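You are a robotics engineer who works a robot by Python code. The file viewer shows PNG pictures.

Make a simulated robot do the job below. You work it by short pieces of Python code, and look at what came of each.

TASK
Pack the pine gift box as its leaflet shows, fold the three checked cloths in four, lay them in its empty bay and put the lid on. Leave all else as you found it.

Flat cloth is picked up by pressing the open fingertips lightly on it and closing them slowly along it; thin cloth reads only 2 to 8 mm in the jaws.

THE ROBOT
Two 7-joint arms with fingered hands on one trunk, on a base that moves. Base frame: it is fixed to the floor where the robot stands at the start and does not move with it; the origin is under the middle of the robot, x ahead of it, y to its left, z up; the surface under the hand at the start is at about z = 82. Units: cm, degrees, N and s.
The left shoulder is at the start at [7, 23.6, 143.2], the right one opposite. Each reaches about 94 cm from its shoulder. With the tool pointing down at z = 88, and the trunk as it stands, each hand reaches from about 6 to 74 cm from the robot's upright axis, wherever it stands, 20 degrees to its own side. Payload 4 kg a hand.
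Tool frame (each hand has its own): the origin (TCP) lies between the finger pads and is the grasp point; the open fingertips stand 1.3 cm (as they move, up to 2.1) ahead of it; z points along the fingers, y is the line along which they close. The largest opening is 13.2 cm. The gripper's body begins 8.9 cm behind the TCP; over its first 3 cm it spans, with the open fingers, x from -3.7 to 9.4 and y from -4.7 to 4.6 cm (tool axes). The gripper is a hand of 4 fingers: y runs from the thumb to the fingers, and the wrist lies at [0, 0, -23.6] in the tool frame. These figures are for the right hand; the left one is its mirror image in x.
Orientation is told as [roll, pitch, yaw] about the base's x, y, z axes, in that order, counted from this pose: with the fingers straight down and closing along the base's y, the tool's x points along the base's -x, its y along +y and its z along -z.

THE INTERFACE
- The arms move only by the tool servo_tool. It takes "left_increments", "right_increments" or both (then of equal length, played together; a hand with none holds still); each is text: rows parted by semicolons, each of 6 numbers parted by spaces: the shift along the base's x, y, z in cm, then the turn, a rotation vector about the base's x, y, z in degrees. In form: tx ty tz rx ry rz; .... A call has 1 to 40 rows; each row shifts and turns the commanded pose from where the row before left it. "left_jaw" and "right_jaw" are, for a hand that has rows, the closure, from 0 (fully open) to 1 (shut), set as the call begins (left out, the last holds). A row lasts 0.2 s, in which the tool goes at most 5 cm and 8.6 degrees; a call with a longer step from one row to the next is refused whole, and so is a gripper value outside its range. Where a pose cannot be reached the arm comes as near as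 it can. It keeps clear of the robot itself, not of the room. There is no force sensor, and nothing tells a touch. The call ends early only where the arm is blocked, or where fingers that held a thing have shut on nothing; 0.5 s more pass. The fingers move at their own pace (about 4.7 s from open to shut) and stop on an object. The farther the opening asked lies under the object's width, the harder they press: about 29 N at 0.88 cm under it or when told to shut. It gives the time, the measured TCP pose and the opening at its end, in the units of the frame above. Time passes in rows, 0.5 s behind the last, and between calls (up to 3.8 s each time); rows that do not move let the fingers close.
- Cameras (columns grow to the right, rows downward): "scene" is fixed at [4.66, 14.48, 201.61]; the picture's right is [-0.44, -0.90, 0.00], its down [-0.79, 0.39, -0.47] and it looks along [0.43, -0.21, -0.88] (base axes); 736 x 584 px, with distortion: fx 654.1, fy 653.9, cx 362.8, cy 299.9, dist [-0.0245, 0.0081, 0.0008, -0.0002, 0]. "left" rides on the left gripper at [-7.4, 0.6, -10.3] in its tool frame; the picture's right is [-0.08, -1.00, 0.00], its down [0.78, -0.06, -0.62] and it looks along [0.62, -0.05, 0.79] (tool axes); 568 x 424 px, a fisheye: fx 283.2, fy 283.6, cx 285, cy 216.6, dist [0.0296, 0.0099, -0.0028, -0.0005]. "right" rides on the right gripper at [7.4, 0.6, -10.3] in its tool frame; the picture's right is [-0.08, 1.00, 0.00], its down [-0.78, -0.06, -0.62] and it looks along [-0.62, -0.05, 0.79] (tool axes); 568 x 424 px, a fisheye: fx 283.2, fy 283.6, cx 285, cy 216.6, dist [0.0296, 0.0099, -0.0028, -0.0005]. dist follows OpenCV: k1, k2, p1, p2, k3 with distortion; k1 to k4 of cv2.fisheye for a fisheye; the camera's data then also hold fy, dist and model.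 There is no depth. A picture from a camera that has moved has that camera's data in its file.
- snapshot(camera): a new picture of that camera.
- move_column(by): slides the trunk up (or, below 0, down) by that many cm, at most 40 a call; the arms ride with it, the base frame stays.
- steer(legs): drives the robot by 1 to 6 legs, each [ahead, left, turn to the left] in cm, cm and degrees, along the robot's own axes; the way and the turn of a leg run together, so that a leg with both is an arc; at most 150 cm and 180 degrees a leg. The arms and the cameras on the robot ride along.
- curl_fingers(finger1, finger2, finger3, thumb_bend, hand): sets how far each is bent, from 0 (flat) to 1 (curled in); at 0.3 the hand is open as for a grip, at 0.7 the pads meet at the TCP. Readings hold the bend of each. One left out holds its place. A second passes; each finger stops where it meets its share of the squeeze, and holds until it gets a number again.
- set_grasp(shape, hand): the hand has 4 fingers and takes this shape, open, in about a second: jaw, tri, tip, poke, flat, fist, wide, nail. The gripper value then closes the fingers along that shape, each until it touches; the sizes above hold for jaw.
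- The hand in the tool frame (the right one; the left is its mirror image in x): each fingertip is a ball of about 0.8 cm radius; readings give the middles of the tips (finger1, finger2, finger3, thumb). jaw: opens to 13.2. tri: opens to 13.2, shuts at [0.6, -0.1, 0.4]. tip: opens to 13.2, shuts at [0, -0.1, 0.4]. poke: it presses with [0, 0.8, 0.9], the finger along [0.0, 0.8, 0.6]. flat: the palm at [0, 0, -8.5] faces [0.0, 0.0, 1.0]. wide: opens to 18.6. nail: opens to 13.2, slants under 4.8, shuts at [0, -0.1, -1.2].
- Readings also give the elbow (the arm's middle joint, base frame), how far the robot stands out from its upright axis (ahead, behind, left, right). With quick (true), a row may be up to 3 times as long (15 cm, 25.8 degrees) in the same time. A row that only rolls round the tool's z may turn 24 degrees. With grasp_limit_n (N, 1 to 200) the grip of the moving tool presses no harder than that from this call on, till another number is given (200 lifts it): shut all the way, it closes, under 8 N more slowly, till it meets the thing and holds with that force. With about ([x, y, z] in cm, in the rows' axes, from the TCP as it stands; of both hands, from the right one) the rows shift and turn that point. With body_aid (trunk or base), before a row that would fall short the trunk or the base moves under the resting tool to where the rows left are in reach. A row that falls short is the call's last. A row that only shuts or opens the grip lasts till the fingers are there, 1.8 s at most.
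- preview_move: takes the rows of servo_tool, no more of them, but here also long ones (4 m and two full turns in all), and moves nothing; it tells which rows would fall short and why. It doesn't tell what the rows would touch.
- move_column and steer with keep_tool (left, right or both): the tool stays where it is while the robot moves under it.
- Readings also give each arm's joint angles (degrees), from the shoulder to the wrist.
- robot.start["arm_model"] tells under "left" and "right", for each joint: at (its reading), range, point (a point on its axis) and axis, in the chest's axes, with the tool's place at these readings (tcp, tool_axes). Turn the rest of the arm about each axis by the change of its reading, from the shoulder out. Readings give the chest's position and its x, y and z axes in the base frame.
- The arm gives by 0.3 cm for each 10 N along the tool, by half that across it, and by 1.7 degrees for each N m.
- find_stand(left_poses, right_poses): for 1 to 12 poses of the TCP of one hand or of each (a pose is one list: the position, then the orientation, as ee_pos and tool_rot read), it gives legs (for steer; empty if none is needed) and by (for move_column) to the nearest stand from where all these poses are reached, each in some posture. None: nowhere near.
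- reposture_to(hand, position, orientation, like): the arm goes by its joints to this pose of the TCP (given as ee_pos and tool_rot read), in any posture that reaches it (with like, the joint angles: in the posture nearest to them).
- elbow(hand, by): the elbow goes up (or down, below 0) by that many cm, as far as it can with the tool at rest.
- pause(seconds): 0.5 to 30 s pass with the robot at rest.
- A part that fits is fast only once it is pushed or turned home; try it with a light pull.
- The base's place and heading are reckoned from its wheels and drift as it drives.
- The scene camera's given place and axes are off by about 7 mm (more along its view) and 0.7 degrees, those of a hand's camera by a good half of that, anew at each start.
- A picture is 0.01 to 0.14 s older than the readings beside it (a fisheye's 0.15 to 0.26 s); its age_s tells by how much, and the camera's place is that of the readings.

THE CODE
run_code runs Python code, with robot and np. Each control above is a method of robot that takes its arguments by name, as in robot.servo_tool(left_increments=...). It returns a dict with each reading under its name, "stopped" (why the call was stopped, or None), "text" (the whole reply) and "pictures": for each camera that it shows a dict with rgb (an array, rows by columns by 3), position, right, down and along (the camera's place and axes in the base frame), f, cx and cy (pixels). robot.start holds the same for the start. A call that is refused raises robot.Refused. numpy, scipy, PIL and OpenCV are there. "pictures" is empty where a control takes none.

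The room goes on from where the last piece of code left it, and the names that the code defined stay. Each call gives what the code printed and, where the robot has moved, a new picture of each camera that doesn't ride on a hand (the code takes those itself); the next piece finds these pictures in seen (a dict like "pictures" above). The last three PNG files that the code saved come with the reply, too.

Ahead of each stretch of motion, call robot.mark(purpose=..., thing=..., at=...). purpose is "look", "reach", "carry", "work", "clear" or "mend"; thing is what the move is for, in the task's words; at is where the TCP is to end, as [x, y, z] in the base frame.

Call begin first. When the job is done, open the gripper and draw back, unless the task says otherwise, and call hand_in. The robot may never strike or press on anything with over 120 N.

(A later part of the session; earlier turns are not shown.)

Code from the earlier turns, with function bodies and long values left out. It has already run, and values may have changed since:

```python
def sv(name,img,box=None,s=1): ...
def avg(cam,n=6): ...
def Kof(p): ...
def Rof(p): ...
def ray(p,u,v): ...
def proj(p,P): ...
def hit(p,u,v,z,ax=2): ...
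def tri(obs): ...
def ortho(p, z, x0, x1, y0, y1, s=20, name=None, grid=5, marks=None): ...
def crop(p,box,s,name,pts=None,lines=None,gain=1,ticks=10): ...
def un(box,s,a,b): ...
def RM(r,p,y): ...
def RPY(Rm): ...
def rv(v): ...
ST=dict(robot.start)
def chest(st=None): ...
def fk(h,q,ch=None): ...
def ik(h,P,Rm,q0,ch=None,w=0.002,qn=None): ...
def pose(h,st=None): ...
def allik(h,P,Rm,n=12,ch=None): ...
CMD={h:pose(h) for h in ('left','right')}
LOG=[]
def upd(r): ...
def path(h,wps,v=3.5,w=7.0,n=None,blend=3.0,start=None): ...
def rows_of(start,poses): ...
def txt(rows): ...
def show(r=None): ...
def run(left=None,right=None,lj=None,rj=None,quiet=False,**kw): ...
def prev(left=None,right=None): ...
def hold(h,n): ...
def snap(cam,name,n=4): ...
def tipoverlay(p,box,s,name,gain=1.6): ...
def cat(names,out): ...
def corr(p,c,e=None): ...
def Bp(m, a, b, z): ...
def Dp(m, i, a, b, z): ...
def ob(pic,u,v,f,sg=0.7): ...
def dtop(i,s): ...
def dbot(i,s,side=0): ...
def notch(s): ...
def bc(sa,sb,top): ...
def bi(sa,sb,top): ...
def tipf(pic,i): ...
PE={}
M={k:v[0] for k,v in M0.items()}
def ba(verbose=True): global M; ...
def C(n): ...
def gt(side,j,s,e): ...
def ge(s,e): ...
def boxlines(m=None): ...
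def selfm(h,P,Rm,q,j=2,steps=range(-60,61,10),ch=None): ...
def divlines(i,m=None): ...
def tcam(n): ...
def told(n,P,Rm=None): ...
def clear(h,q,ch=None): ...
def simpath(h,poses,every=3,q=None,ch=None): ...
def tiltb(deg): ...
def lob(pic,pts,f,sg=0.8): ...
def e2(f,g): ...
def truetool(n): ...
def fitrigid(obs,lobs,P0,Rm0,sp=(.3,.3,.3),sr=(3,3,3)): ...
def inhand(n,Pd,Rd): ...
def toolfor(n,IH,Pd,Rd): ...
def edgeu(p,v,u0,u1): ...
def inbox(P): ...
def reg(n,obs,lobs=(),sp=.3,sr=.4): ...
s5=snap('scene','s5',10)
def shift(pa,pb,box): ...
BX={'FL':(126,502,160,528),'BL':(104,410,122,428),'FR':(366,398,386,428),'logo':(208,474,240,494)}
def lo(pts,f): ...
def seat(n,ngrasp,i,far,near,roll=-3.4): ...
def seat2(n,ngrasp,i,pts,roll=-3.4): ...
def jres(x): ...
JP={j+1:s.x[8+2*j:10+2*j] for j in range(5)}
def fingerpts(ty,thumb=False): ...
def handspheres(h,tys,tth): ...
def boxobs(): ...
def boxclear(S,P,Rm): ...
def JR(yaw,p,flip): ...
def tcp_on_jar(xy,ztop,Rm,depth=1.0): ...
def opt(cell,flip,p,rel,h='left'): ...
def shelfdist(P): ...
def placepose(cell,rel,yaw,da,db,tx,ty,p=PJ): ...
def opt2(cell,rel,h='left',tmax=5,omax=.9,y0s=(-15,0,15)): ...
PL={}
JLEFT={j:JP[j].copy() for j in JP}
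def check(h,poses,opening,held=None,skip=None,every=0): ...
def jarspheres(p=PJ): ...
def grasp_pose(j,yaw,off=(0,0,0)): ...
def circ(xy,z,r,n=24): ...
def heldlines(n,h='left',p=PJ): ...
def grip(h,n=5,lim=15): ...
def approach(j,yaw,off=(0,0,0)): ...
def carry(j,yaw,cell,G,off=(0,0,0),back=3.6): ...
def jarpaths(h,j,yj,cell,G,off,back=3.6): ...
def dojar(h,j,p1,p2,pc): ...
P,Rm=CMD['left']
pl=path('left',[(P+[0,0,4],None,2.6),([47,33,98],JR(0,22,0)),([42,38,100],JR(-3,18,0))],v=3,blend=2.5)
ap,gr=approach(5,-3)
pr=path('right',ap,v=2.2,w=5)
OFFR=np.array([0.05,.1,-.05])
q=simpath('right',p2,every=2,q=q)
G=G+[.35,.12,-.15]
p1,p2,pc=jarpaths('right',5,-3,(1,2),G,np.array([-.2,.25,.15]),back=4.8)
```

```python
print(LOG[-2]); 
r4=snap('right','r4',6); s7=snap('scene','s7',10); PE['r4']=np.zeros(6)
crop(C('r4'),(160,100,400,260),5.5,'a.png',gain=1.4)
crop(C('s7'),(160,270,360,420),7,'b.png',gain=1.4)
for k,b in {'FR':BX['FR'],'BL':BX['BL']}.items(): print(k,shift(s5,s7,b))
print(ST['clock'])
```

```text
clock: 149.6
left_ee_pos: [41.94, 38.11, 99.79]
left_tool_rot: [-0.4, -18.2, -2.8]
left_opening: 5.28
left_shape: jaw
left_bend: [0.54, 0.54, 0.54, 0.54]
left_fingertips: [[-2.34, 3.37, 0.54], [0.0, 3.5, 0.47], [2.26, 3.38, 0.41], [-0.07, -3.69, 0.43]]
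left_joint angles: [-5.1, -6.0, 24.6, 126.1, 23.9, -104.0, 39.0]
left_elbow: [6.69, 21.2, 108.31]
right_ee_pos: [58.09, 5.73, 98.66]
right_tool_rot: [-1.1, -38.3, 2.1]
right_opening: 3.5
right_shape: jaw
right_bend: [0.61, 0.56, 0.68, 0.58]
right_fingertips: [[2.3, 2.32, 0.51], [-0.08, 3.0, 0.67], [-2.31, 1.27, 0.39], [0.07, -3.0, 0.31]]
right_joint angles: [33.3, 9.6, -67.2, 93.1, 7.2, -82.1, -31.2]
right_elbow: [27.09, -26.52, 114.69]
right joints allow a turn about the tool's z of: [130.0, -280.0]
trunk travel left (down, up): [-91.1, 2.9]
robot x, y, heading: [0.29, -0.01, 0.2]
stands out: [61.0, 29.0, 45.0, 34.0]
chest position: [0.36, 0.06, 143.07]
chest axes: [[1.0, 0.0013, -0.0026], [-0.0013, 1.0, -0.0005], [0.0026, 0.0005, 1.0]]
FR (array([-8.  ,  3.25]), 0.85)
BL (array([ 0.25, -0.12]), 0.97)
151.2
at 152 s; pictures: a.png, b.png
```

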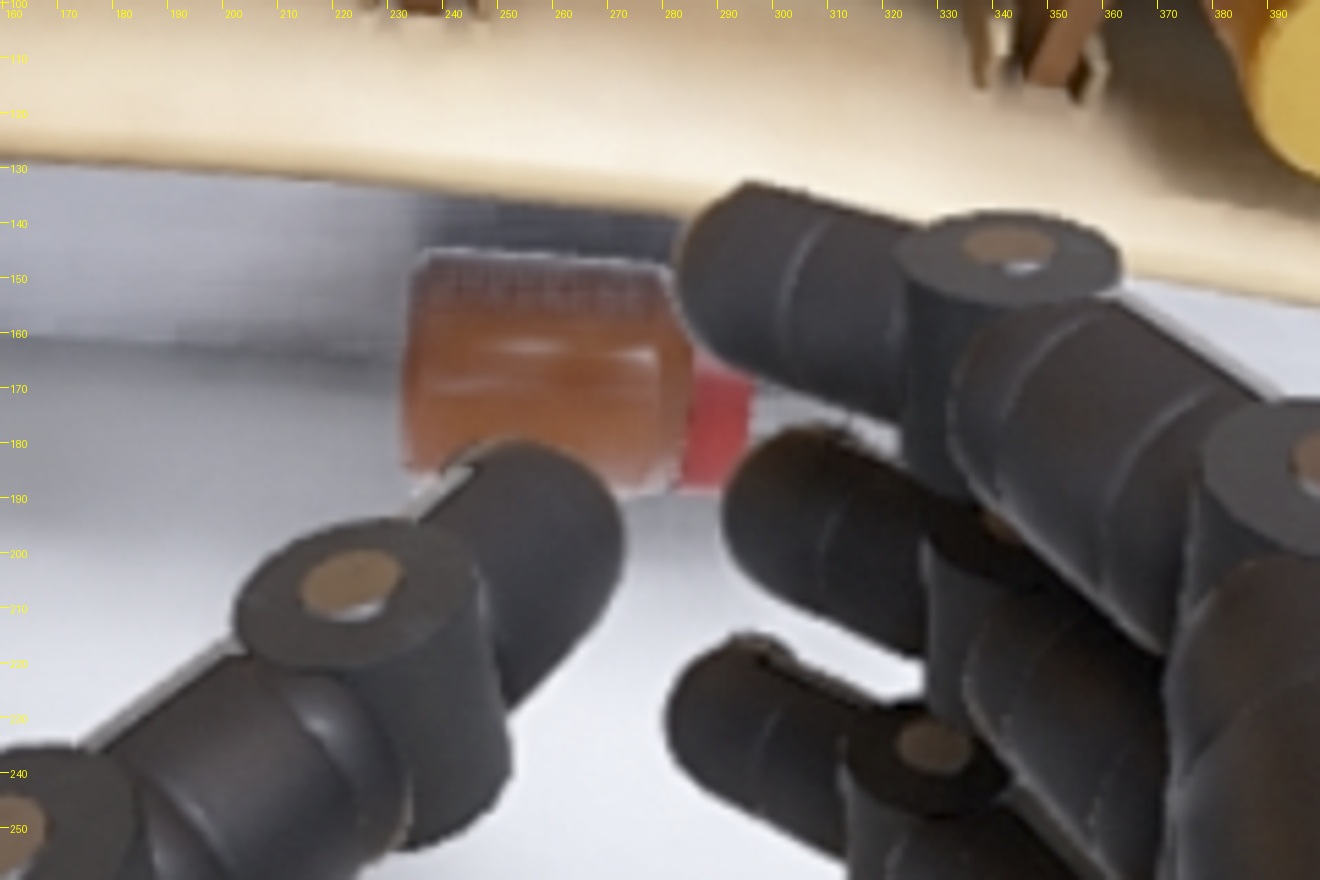

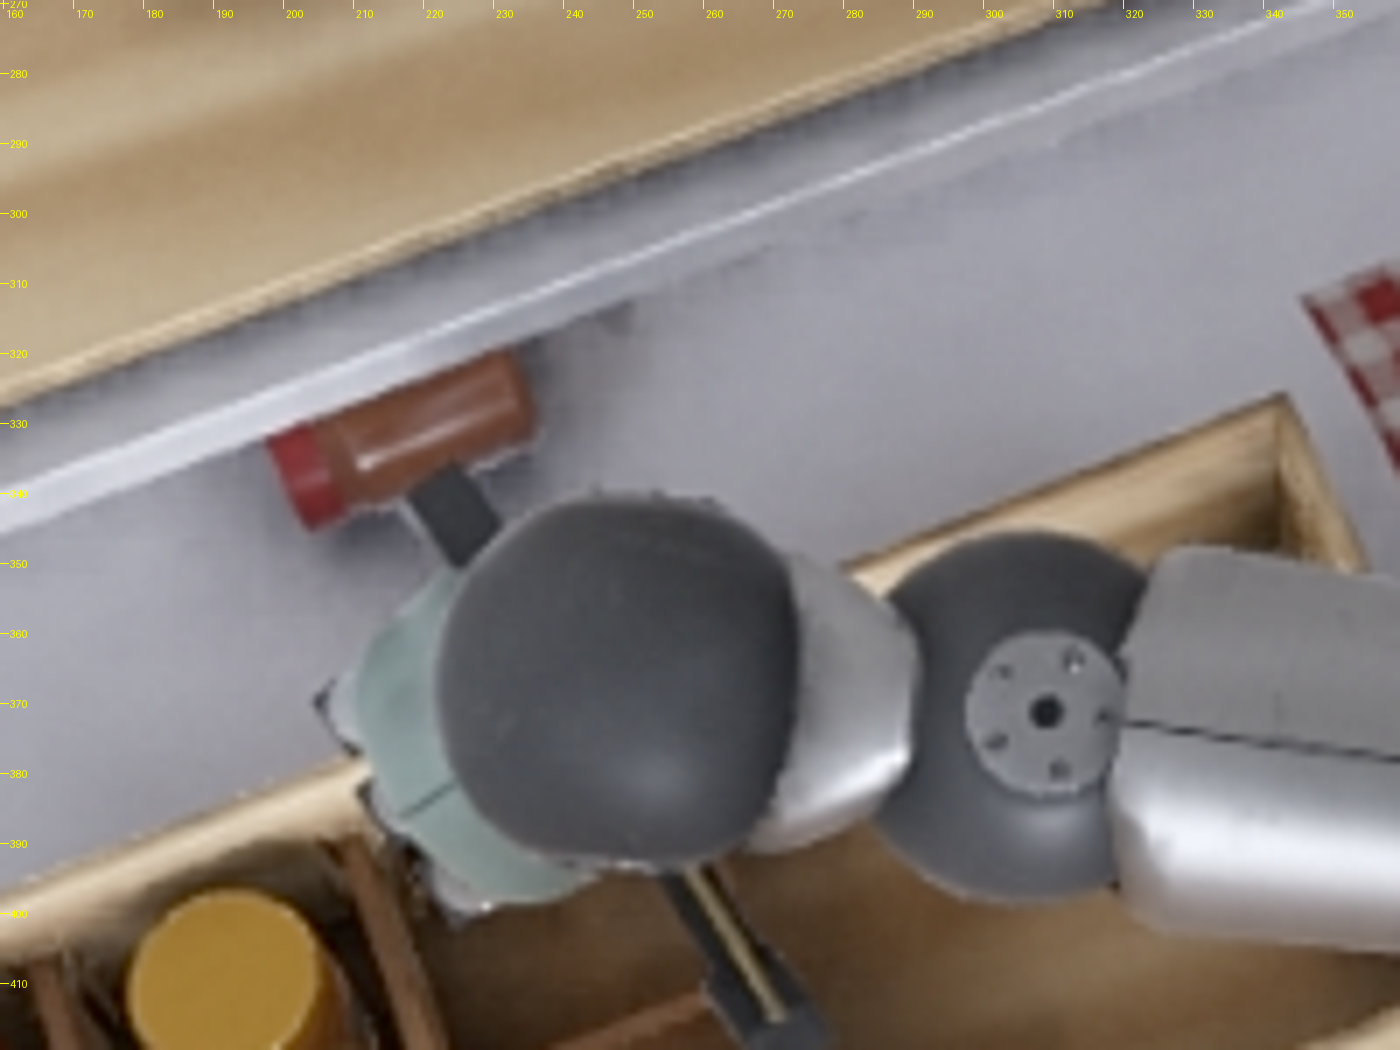

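```python
r=upd(robot.pause(seconds=1.0)); 
r5=snap('right','r5',6); s8=snap('scene','s8',10); PE['r5']=np.zeros(6)
print(shift(s7,s8,(192,318,240,348)))
c=C('r5'); sc=C('s8'); zc=M['zt']+2.55
print('right cam: bottom end',hit(c,233,165,zc),'cap end',hit(c,295.5,170,zc))
for nm,uv in (('near edge body',(231,335)),('near edge cap',(204.5,345.3))):
    d=ray(sc,*uv); n=np.cross(d,[0.06,1,0]); n/=np.linalg.norm(n); n*=np.sign(n[0]); t=(zc-2.5*n[2]-sc['position'][2])/d[2]; print(nm,sc['position']+t*d+2.5*n)
print('scene ends',hit(sc,234,325,zc+1),hit(sc,199,335,zc+1))
c=C('l35'); print('table edge',[hit(c,*uv,M['zt']) for uv in ((130,57),(220,55.5),(300,60))])
print('tri wall', [hit(C('l25'),*uv,M['zt']) for uv in ((230,54),(230,57.5))])
crop(C('r5'),(160,100,400,260),5.5,'a.png',gain=1.4)
crop(C('s8'),(180,300,270,370),12,'b.png',gain=1.4)
```

```text
(array([0.12, 0.  ]), 1.0)
right cam: bottom end [70.87 11.93 84.81] cap end [71.16 19.57 84.81]
near edge body [70.93 13.45 84.81]
near edge cap [71.22 19.02 84.81]
scene ends [69.35 12.27 85.81] [70.45 19.26 85.81]
table edge [array([75.47, 25.36, 82.26]), array([74.94, 18.68, 82.26]), array([74.65, 13.34, 82.26])]
tri wall [array([76.85, 40.  , 82.26]), array([76.52, 39.98, 82.26])]
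at 153 s; pictures: scene, a.png, b.png
```

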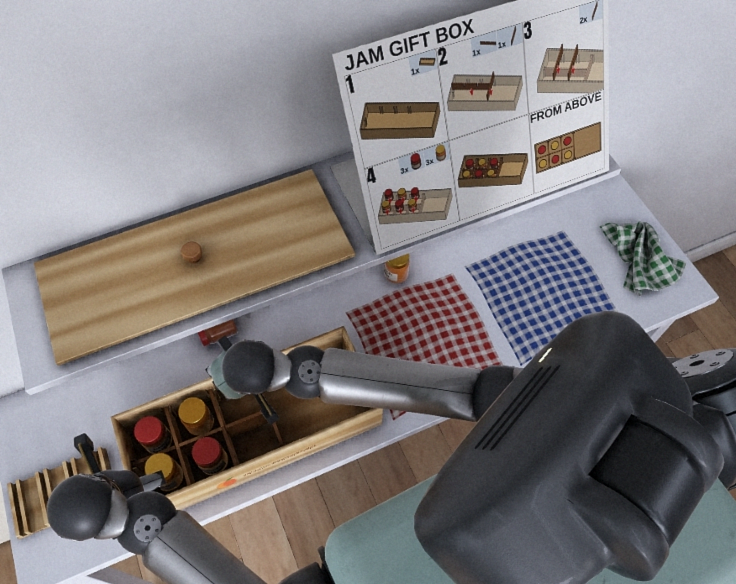

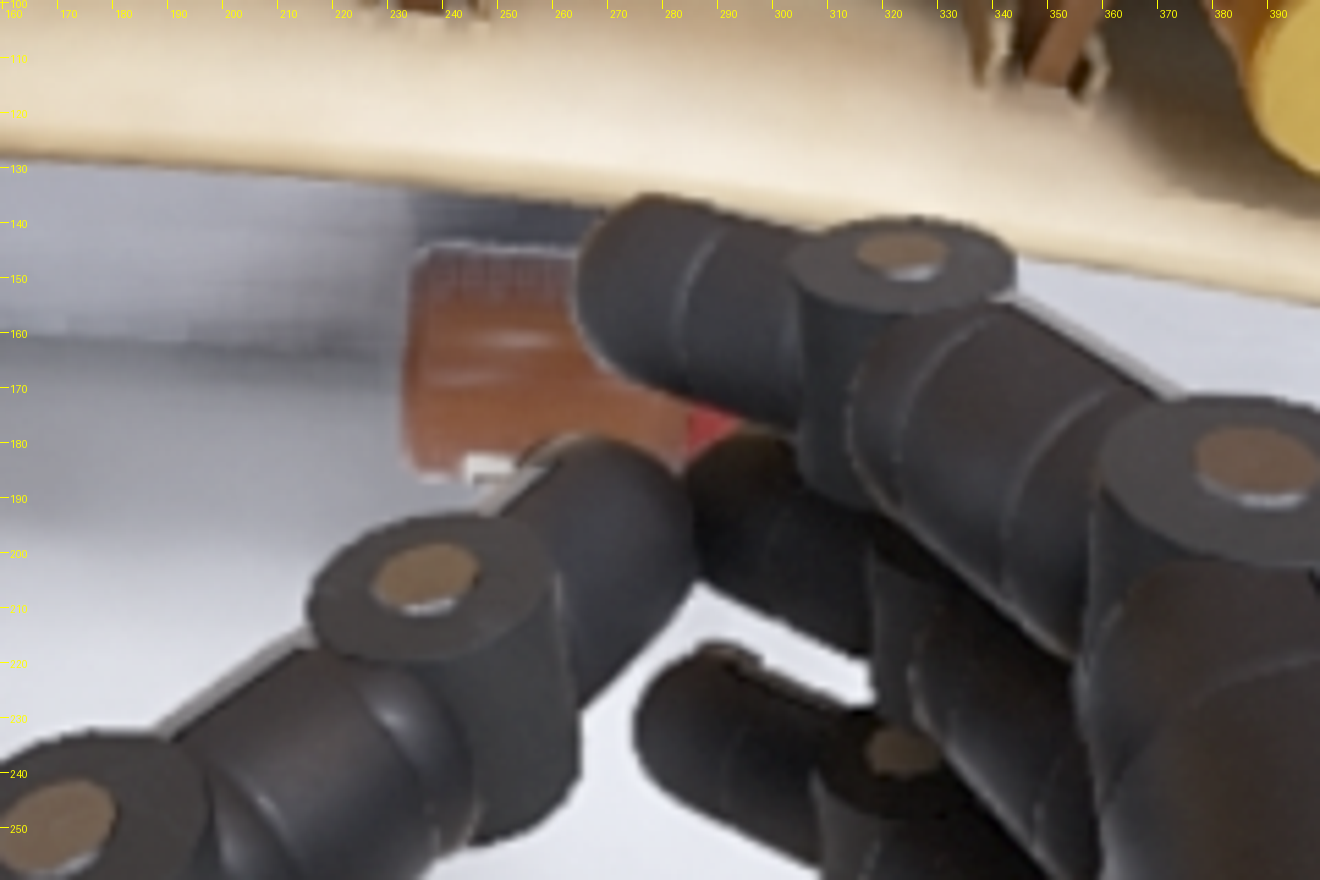

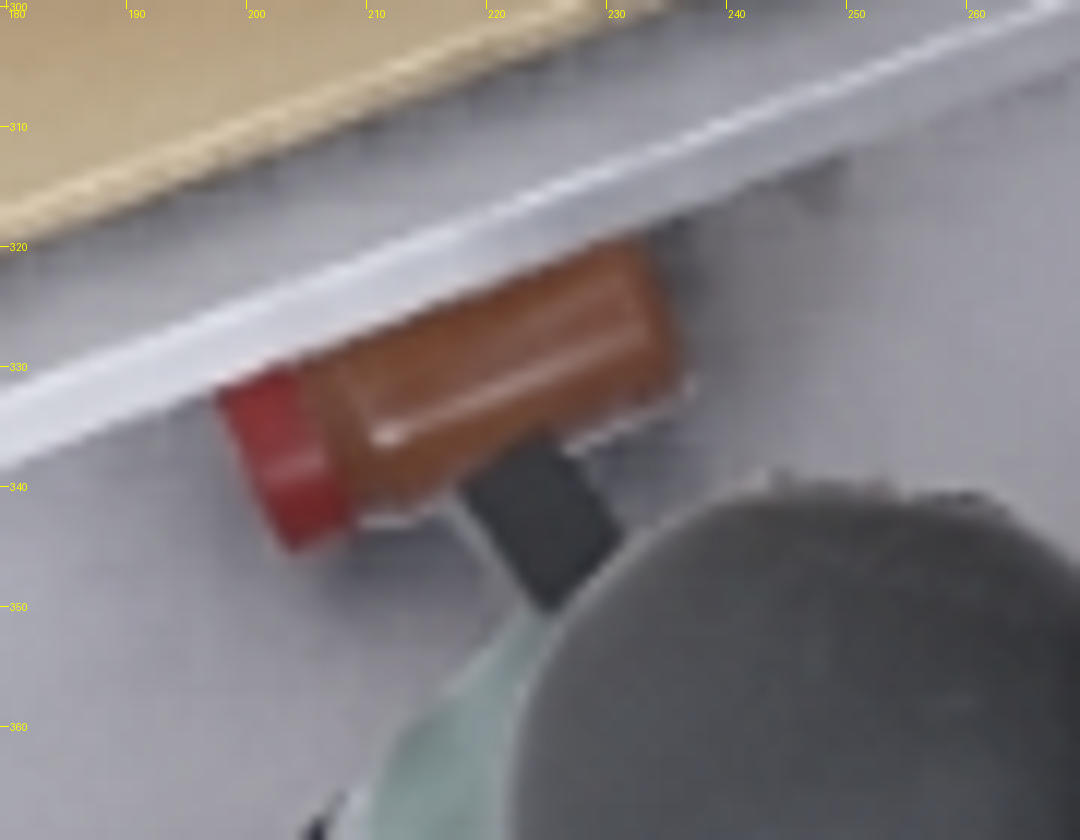

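```python
del JLEFT[5]
DEP=1.3; JS=jarspheres()
PL[(-1,2)]=(.75,opt2((-1,2),.75,'right',tmax=3,omax=.55))
yj=-3; G,Rg=grasp_pose(6,yj,np.array([.2,.15,-.1])); print(G)
wps=[([51,0,98.3],JR(3,32,0)),([53,-15,95.5],JR(-3,38,0)),([58,-23.2,91.6],JR(-3,38,0)),(G+[-2,0,1.2],JR(-3,33,0),2.2)]
pr=path('right',wps,v=3.3); check.q=None; check('right',pr+path('right',[(G,Rg)],start=pr[-1]),7,skip=6); simpath('right',pr,every=3); prev(right=pr)
print([(round(qq[4]),round(fk('right',qq)[2][3][1]),float(clear('right',qq)[0])) for qq in selfm('right',G,Rg,check.q)])
```

```text
(-1, 2) right 0.75 [ 0.48  0.27 -0.42  1.39  2.66] clear 0.29 0.27
[ 67.09 -23.54  88.38]
{'shelf': (0.5, 'j5', 22), 'box': (2.87, 9), 'jars': (7.5, 4, 0), 'jarbox': (99,), 'ik': (np.float64(0.0), 22), 'q6': (88, 4)}
0 [54.14 14.91 98.37] [ 28.  -6. -57.  83.  -3. -86. -41.] e0.0 (np.float64(3.1), 'hb-1.5-2.3') elb [ 25. -17. 114.]
3 [52.56  7.41 98.33] [ 24.   5. -57.  98.  -1. -88. -38.] e0.0 (np.float64(4.4), 'hb-1.5-2.3') elb [ 23. -24. 112.]
6 [51.42 -2.24 97.82] [ 19.  20. -56. 110.   2. -85. -35.] e0.0 (np.float64(5.9), 'hb-1.5-2.3') elb [ 20. -33. 112.]
9 [ 52.63 -11.83  96.06] [ 13.  31. -50. 114.   3. -76. -35.] e0.0 (np.float64(7.0), 'hb-1.5-2.3') elb [ 16. -39. 113.]
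12 [ 56.22 -20.2   93.01] [  7.  33. -35. 107.  -9. -64. -34.] e0.0 (np.float64(6.4), 'j6') elb [ 13. -41. 114.]
15 [ 61.94 -23.39  90.48] [ 13.  28. -27.  93. -20. -59. -34.] e0.0 (np.float64(2.3), 'j6') elb [ 17. -38. 113.]
18 [ 65.09 -23.54  89.58] [ 18.  24. -26.  84. -24. -58. -35.] e0.0 (np.float64(2.1), 'j6') elb [ 20. -36. 113.]
worst (np.float64(1.9), 'j6', 16)
every row is in reach
right fingertips at the last pose, as now bent (base frame): [[63.4, -23.2, 87.9], [65.4, -22.8, 89.0], [67.2, -23.4, 90.5], [65.2, -24.2, 89.3]]
[(-21, -34, -3.8), (-23, -35, -3.8), (-27, -37, -3.8), (-30, -38, -3.8), (-34, -39, -3.8), (-36, -40, -3.8), (-38, -41, -3.8), (-40, -41, -3.8), (-41, -41, -3.8), (-41, -41, -3.3), (-41, -40, -2.6), (-40, -39, -1.9), (-37, -38, -1.1), (-34, -36, -0.3), (-24, -32, 1.4), (-18, -30, 2.1), (-11, -28, 2.2), (-4, -26, 2.2), (4, -24, 2.2), (11, -21, 2.2), (18, -19, 2.2), (24, -17, 2.0), (30, -15, 1.2), (34, -13, 0.3), (37, -11, -0.3)]
at 153 s; pictures: scene
```

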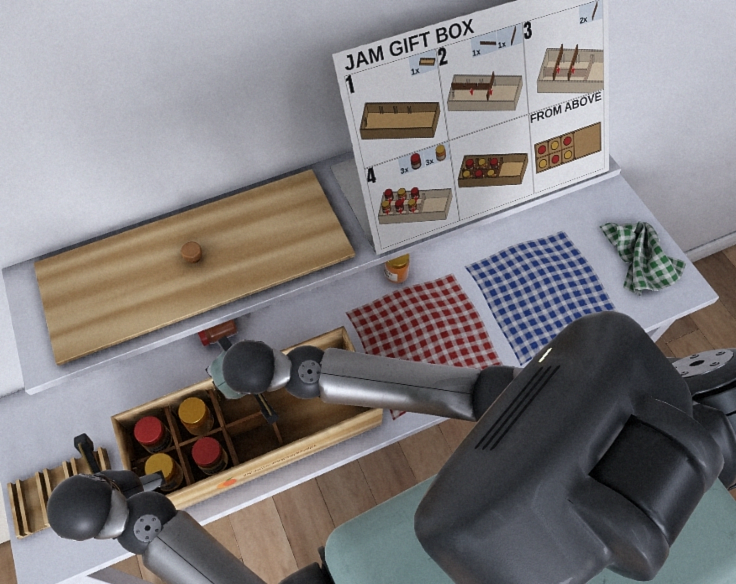

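```python
robot.mark(purpose='reach',thing='yellow jar',at=list(G))
pr=path('right',wps[:2]+[([60,-23.3,91.0],JR(-3,37,0))],v=3.3)
r=run(right=pr,rj=0.46,grasp_limit_n=18); print(clear('right',np.array(ST['right_joint angles'])))
r6=snap('right','r6',4); PE['r6']=np.zeros(6)
crop(C('r6'),(0,0,568,424),2.5,'a.png',gain=1.3,ticks=20,lines=circ(JP[6],M['zt']+7.12,2.42)+circ(JP[6],M['zt']+.2,2.53))
simpath('right',path('right',[wps[3],(G,Rg,1.2)],v=2.5),every=2)
```

```text
left [41.93 38.02 99.83] [-0.4, -18.2, -2.8] open 5.28 err [-0.07  0.02 -0.17] 0.4 q [-5.1, -5.9, 24.6, 126.1, 23.8, -104.1, 39.1] elb [6.7, 21.33, 108.31]
right [ 59.98 -23.28  90.96] [0.1, -36.9, -2.9] open 7.11 err [-0.02  0.02 -0.04] 0.2 q [8.0, 29.4, -27.1, 98.2, -15.5, -58.8, -36.2] elb [14.09, -39.4, 112.8]
t 156.9 base [0.29, -0.01, 0.2] chest [0.3, -0.05, 143.03] stopped None
(np.float64(3.8), 'j6')
0 [ 60.29 -23.31  90.92] [  9.  29. -27.  97. -16. -59. -36.] e0.0 (np.float64(3.5), 'j6') elb [ 15. -39. 113.]
2 [ 62.66 -23.42  90.25] [ 13.  26. -25.  91. -20. -59. -37.] e0.0 (np.float64(2.1), 'j6') elb [ 17. -38. 113.]
4 [ 65.67 -23.53  89.16] [ 19.  21. -23.  81. -25. -59. -38.] e0.0 (np.float64(1.8), 'j5') elb [ 20. -35. 113.]
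6 [ 66.95 -23.54  88.47] [ 22.  19. -22.  75. -28. -60. -39.] e0.0 (np.float64(0.8), 'j5') elb [ 22. -34. 113.]
7 [ 67.09 -23.54  88.38] [ 23.  18. -21.  74. -28. -60. -39.] e0.0 (np.float64(0.8), 'j5') elb [ 23. -34. 113.]
worst (np.float64(0.8), 'j5', 6)
at 157 s; pictures: scene, a.png
```

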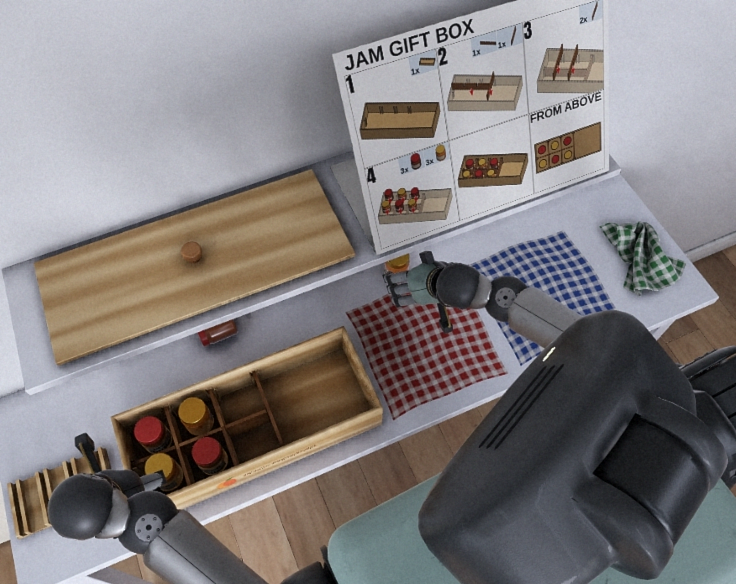

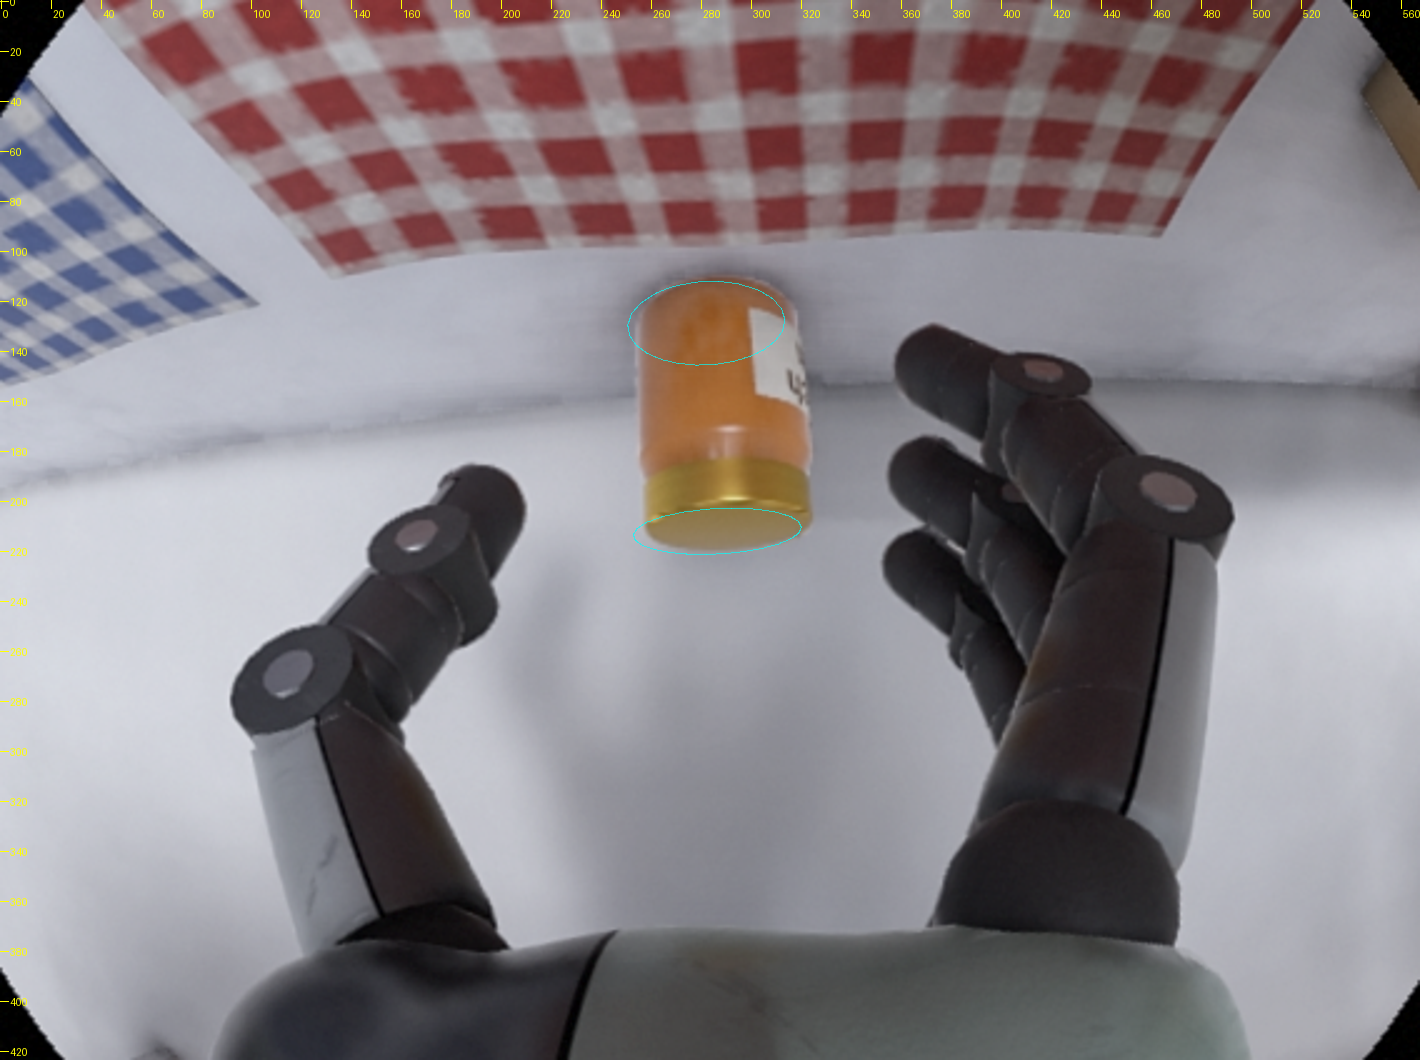

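```python
r=upd(robot.elbow(hand='right',by=-3)); show(); print(pose('right')[0]-CMD['right'][0])
G=np.array([67.0,-23.38,88.3])
pr=path('right',[(G+[-2,0,1.2],JR(-3,33,0),2.2),(G,Rg,1.2)],v=2.5,blend=2.5); simpath('right',pr,every=2)
r=run(right=pr)
r7=snap('right','r7',4); PE['r7']=np.zeros(6)
crop(C('r7'),(100,60,460,300),3.5,'a.png',gain=1.3,ticks=20,lines=heldlines('r7'))
```

```text
left [41.95 38.04 99.83] [-0.4, -18.2, -2.8] open 5.28 err [-0.05  0.04 -0.17] 0.4 q [-5.0, -5.9, 24.6, 126.0, 23.9, -104.0, 39.1] elb [6.7, 21.33, 108.31]
right [ 59.95 -23.28  91.  ] [0.1, -37.0, -2.9] open 7.11 err [-0.05  0.02  0.  ] 0.2 q [2.6, 19.4, -16.8, 98.5, -8.4, -60.4, -55.6] elb [11.49, -34.2, 110.21]
t 158.0 base [0.29, -0.01, 0.2] chest [0.29, -0.03, 143.05] stopped None
[-0.05  0.02  0.  ]
0 [ 60.4  -23.31  90.88] [  4.  19. -17.  97.  -8. -61. -56.] e0.0 (np.float64(3.4), 'j6') elb [ 12. -34. 110.]
2 [ 63.46 -23.35  89.94] [ 10.  16. -16.  89. -12. -61. -56.] e0.0 (np.float64(2.0), 'j6') elb [ 16. -32. 110.]
4 [ 66.22 -23.38  88.77] [ 16.  12. -14.  79. -15. -62. -58.] e0.0 (np.float64(2.2), 'j6') elb [ 20. -30. 111.]
6 [ 67.   -23.38  88.3 ] [ 19.  11. -13.  75. -17. -63. -58.] e0.0 (np.float64(2.3), 'j5') elb [ 21. -30. 112.]
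worst (np.float64(2.0), 'j6', 2)
left [41.93 38.06 99.82] [-0.4, -18.2, -2.8] open 5.28 err [-0.07  0.06 -0.18] 0.4 q [-5.1, -6.0, 24.6, 126.1, 23.9, -104.1, 39.1] elb [6.71, 21.2, 108.3]
right [ 66.94 -23.31  88.21] [0.0, -28.2, -2.9] open 7.11 err [-0.06  0.07 -0.09] 0.2 q [18.3, 11.9, -12.8, 76.3, -17.6, -63.0, -56.8] elb [20.6, -30.01, 111.59]
t 159.6 base [0.29, -0.01, 0.2] chest [0.34, -0.0, 143.06] stopped None
at 160 s; pictures: scene, a.png
```

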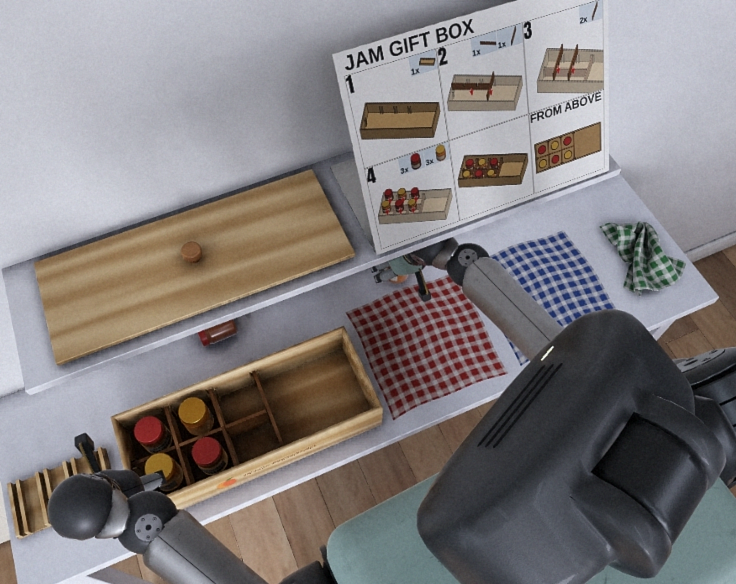

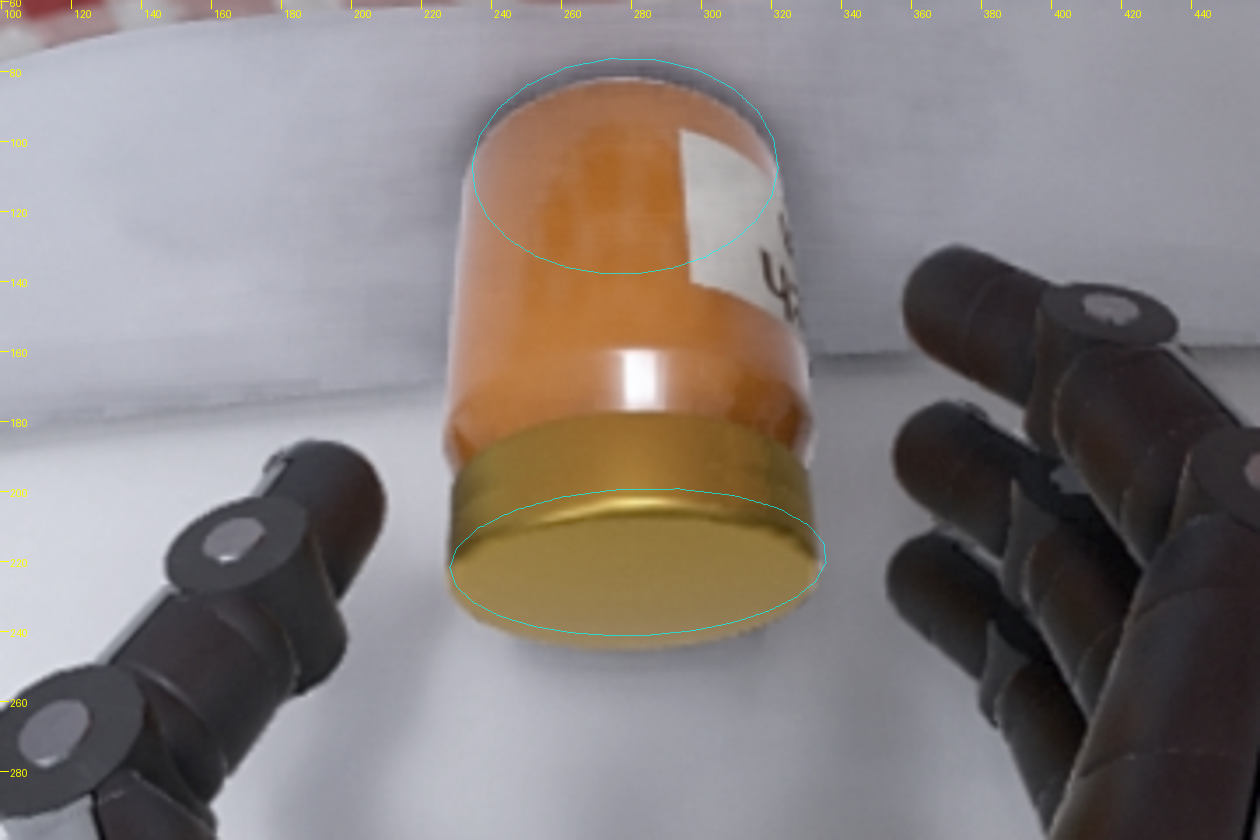

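```python
ok=grip('right',n=7,lim=18)
pl=path('right',[(G+[-.8,0,1],JR(-3,32,0),1.2),([58,-22,91],JR(-3,35,0)),([52,-17,94.5],JR(-3,31,0))],v=3,blend=2.5); check.q=None; check('right',pl,4.9,held=JS,skip=6)
if ok:
    robot.mark(purpose='carry',thing='yellow jar',at=[45.5,17.3,90.2])
    r=run(right=pl); print(ST['right_fingertips'])
r8=snap('right','r8',4); PE['r8']=np.zeros(6)
crop(C('r8'),(100,40,460,300),3.2,'a.png',gain=1.3,ticks=20,lines=heldlines('r8'))
```

```text
grip 4.05 [[2.29, 2.44, 0.57], [-0.03, 2.91, 0.53], [-2.32, 1.82, 0.48], [-0.09, -3.31, 0.38]]
{'shelf': (2.0, 'j6', 2), 'box': (6.7, 9), 'jars': (34.7, 3, 9), 'jarbox': (8.63, 9), 'ik': (np.float64(0.0), 9), 'q6': (77, 9)}
left [41.95 38.04 99.83] [-0.4, -18.2, -2.8] open 5.28 err [-0.05  0.04 -0.17] 0.4 q [-5.0, -5.9, 24.5, 126.0, 23.8, -104.1, 39.2] elb [6.8, 21.28, 108.3]
right [ 51.91 -16.99  94.47] [-0.1, -31.2, -2.9] open 4.05 err [-0.09  0.01 -0.03] 0.2 q [-1.6, 21.3, -25.9, 114.3, -3.5, -76.6, -51.1] elb [8.9, -34.91, 110.1]
t 165.6 base [0.29, -0.01, 0.2] chest [0.27, -0.01, 143.04] stopped None
[[2.29, 2.44, 0.57], [-0.03, 2.91, 0.53], [-2.32, 1.82, 0.48], [0.02, -3.19, 0.26]]
at 166 s; pictures: scene, a.png
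```

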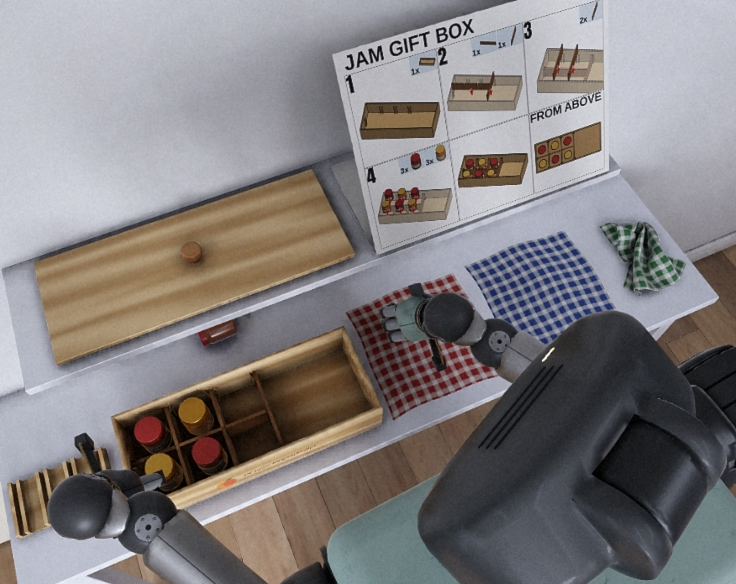

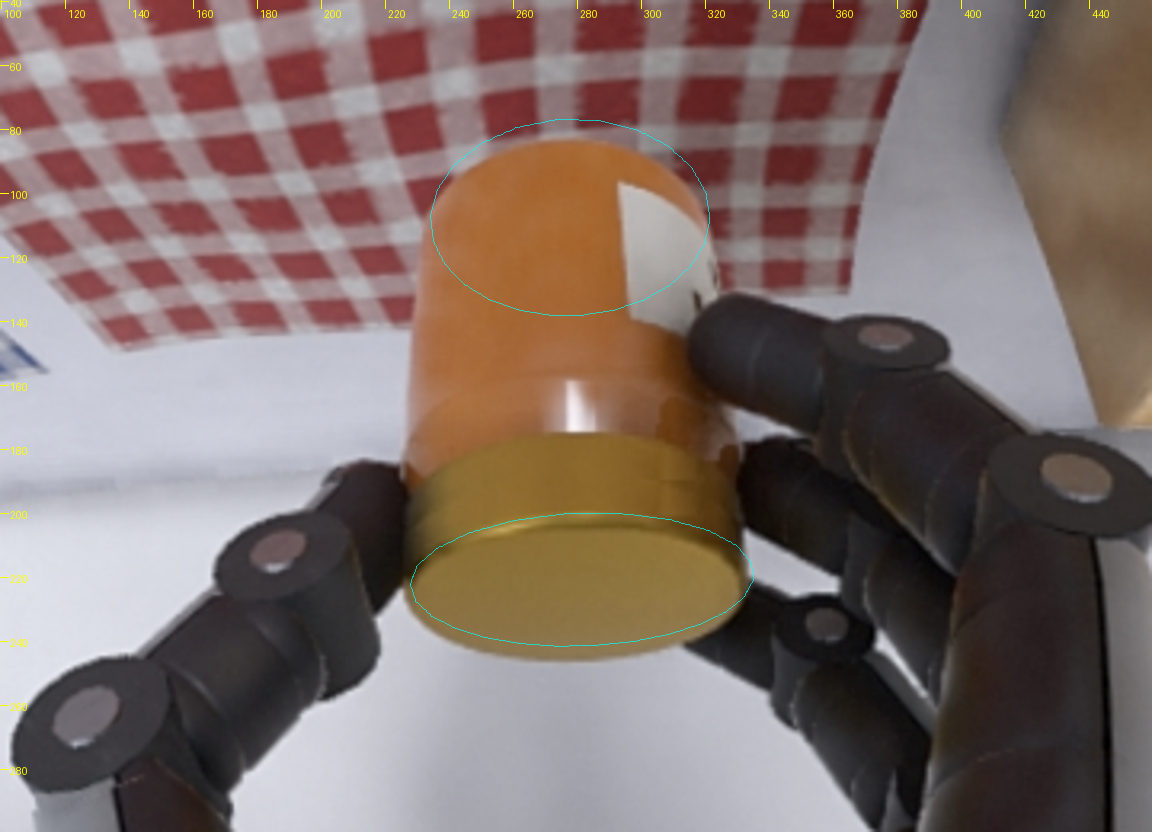

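```python
Pp,Rp=placepose((-1,2),PL[(-1,2)][0],*PL[(-1,2)][1]); Pp=Pp+[-.1,.15,.05]
pl=path('right',[([48.5,-11,99],JR(-3,29,0)),(np.r_[Pp[:2],99],Rp),(np.r_[Pp[:2],96.8],Rp,1.5)],v=3.3); check.q=None; check('right',pl+path('right',[(Pp,Rp)],start=pl[-1]),4.9,held=JS,skip=6)
r=run(right=pl); print(ST['right_fingertips'])
r9=snap('right','r9',4); PE['r9']=np.zeros(6)
crop(C('r9'),(0,0,568,424),2.5,'a.png',gain=1.3,ticks=20,lines=heldlines('r9')+boxlines())
```

```text
{'shelf': (6.5, 'hb-1.5-2.3', 2), 'box': (0.19, 20), 'jars': (1.2, 3, 20), 'jarbox': (0.94, 20), 'ik': (np.float64(0.0), 20), 'q6': (98, 11)}
left [41.94 38.14 99.78] [-0.4, -18.2, -2.8] open 5.28 err [-0.06  0.14 -0.22] 0.4 q [-5.1, -5.9, 24.5, 126.1, 23.8, -104.1, 39.2] elb [6.68, 21.3, 108.28]
right [45.29 17.26 96.74] [1.4, -25.5, -3.5] open 4.05 err [-0.05  0.   -0.06] 0.2 q [27.9, -6.2, -70.6, 87.9, 0.6, -94.5, -16.6] elb [23.91, -16.81, 113.29]
t 169.9 base [0.29, -0.01, 0.2] chest [0.31, 0.17, 143.03] stopped None
[[2.29, 2.44, 0.57], [-0.03, 2.91, 0.53], [-2.32, 1.82, 0.48], [0.02, -3.19, 0.26]]
at 170 s; pictures: scene, a.png
```

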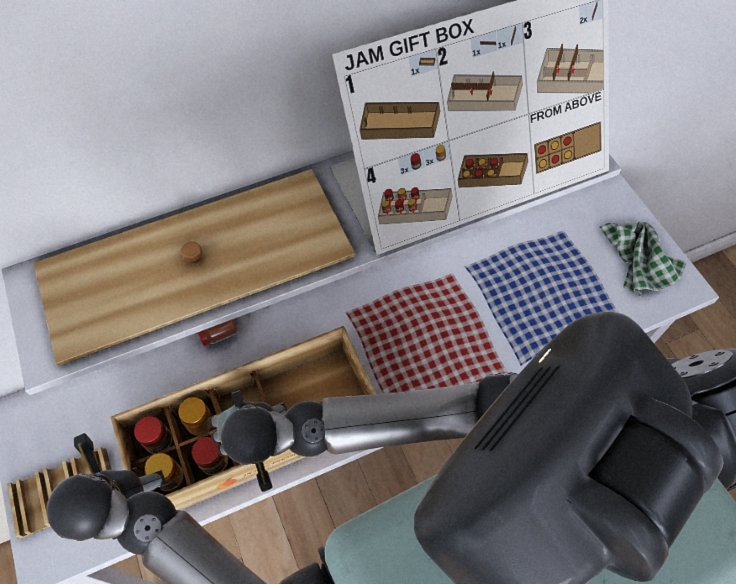

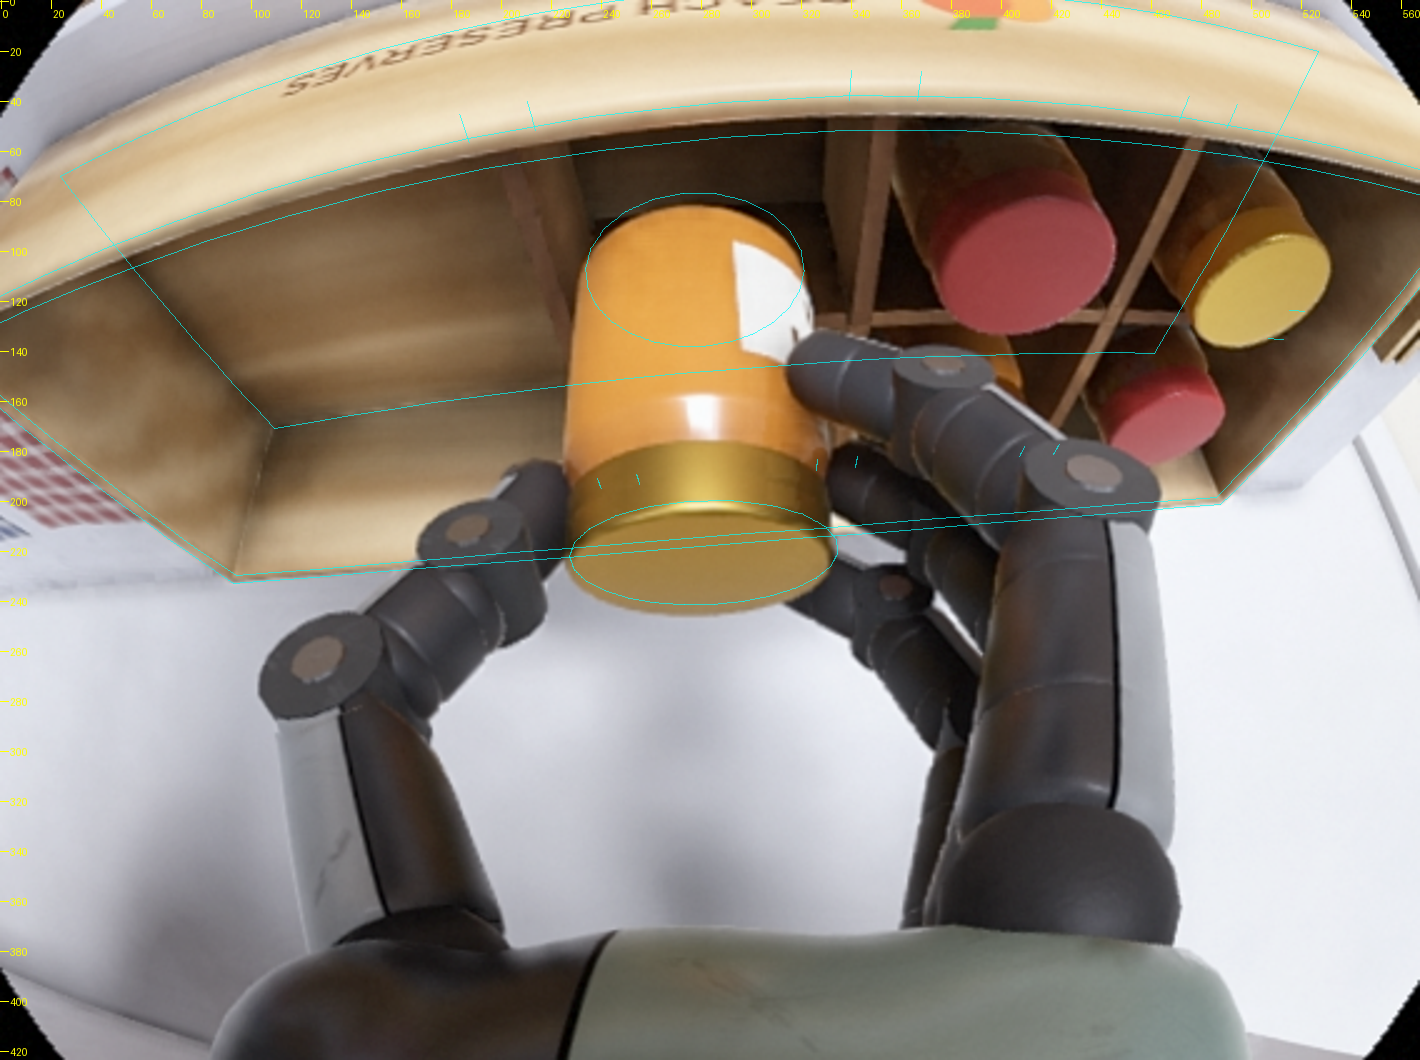

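```python
r=run(right=path('right',[(Pp+[0.1,0,2],Rp,2),(Pp+[.1,0,0],Rp,1)],blend=2))
robot.mark(purpose='clear',thing='yellow jar',at=list(Pp+[0,0,6]))
r=run(right=hold('right',3),rj=0.59,quiet=True); print(ST['right_opening'],ST['right_fingertips']); JLEFT[6]=Pp[:2]+[.3,0]
r10=snap('right','r10',4); PE['r10']=np.zeros(6); s9=snap('scene','s9',10)
crop(C('r10'),(0,0,568,424),2,'a.png',gain=1.3,ticks=20)
crop(C('s9'),(180,300,270,370),12,'b.png',gain=1.4)
print(shift(s8,s9,(192,325,215,350)))
```

```text
left [41.94 38.16 99.77] [-0.4, -18.2, -2.8] open 5.28 err [-0.06  0.16 -0.23] 0.4 q [-5.1, -5.9, 24.5, 126.1, 23.8, -104.1, 39.2] elb [6.68, 21.3, 108.28]
right [45.38 17.25 90.16] [1.4, -25.5, -3.5] open 4.05 err [-0.06 -0.01 -0.03] 0.2 q [27.2, -5.9, -74.2, 78.9, 1.5, -85.1, -14.0] elb [23.4, -16.9, 113.0]
t 171.6 base [0.29, -0.01, 0.2] chest [0.31, 0.18, 143.03] stopped None
5.5 [[2.31, 3.48, 0.42], [0.08, 3.51, 0.53], [-2.29, 3.55, 0.46], [0.03, -3.78, 0.29]]
(array([0., 0.]), 0.99)
at 173 s; pictures: scene, a.png, b.png
```

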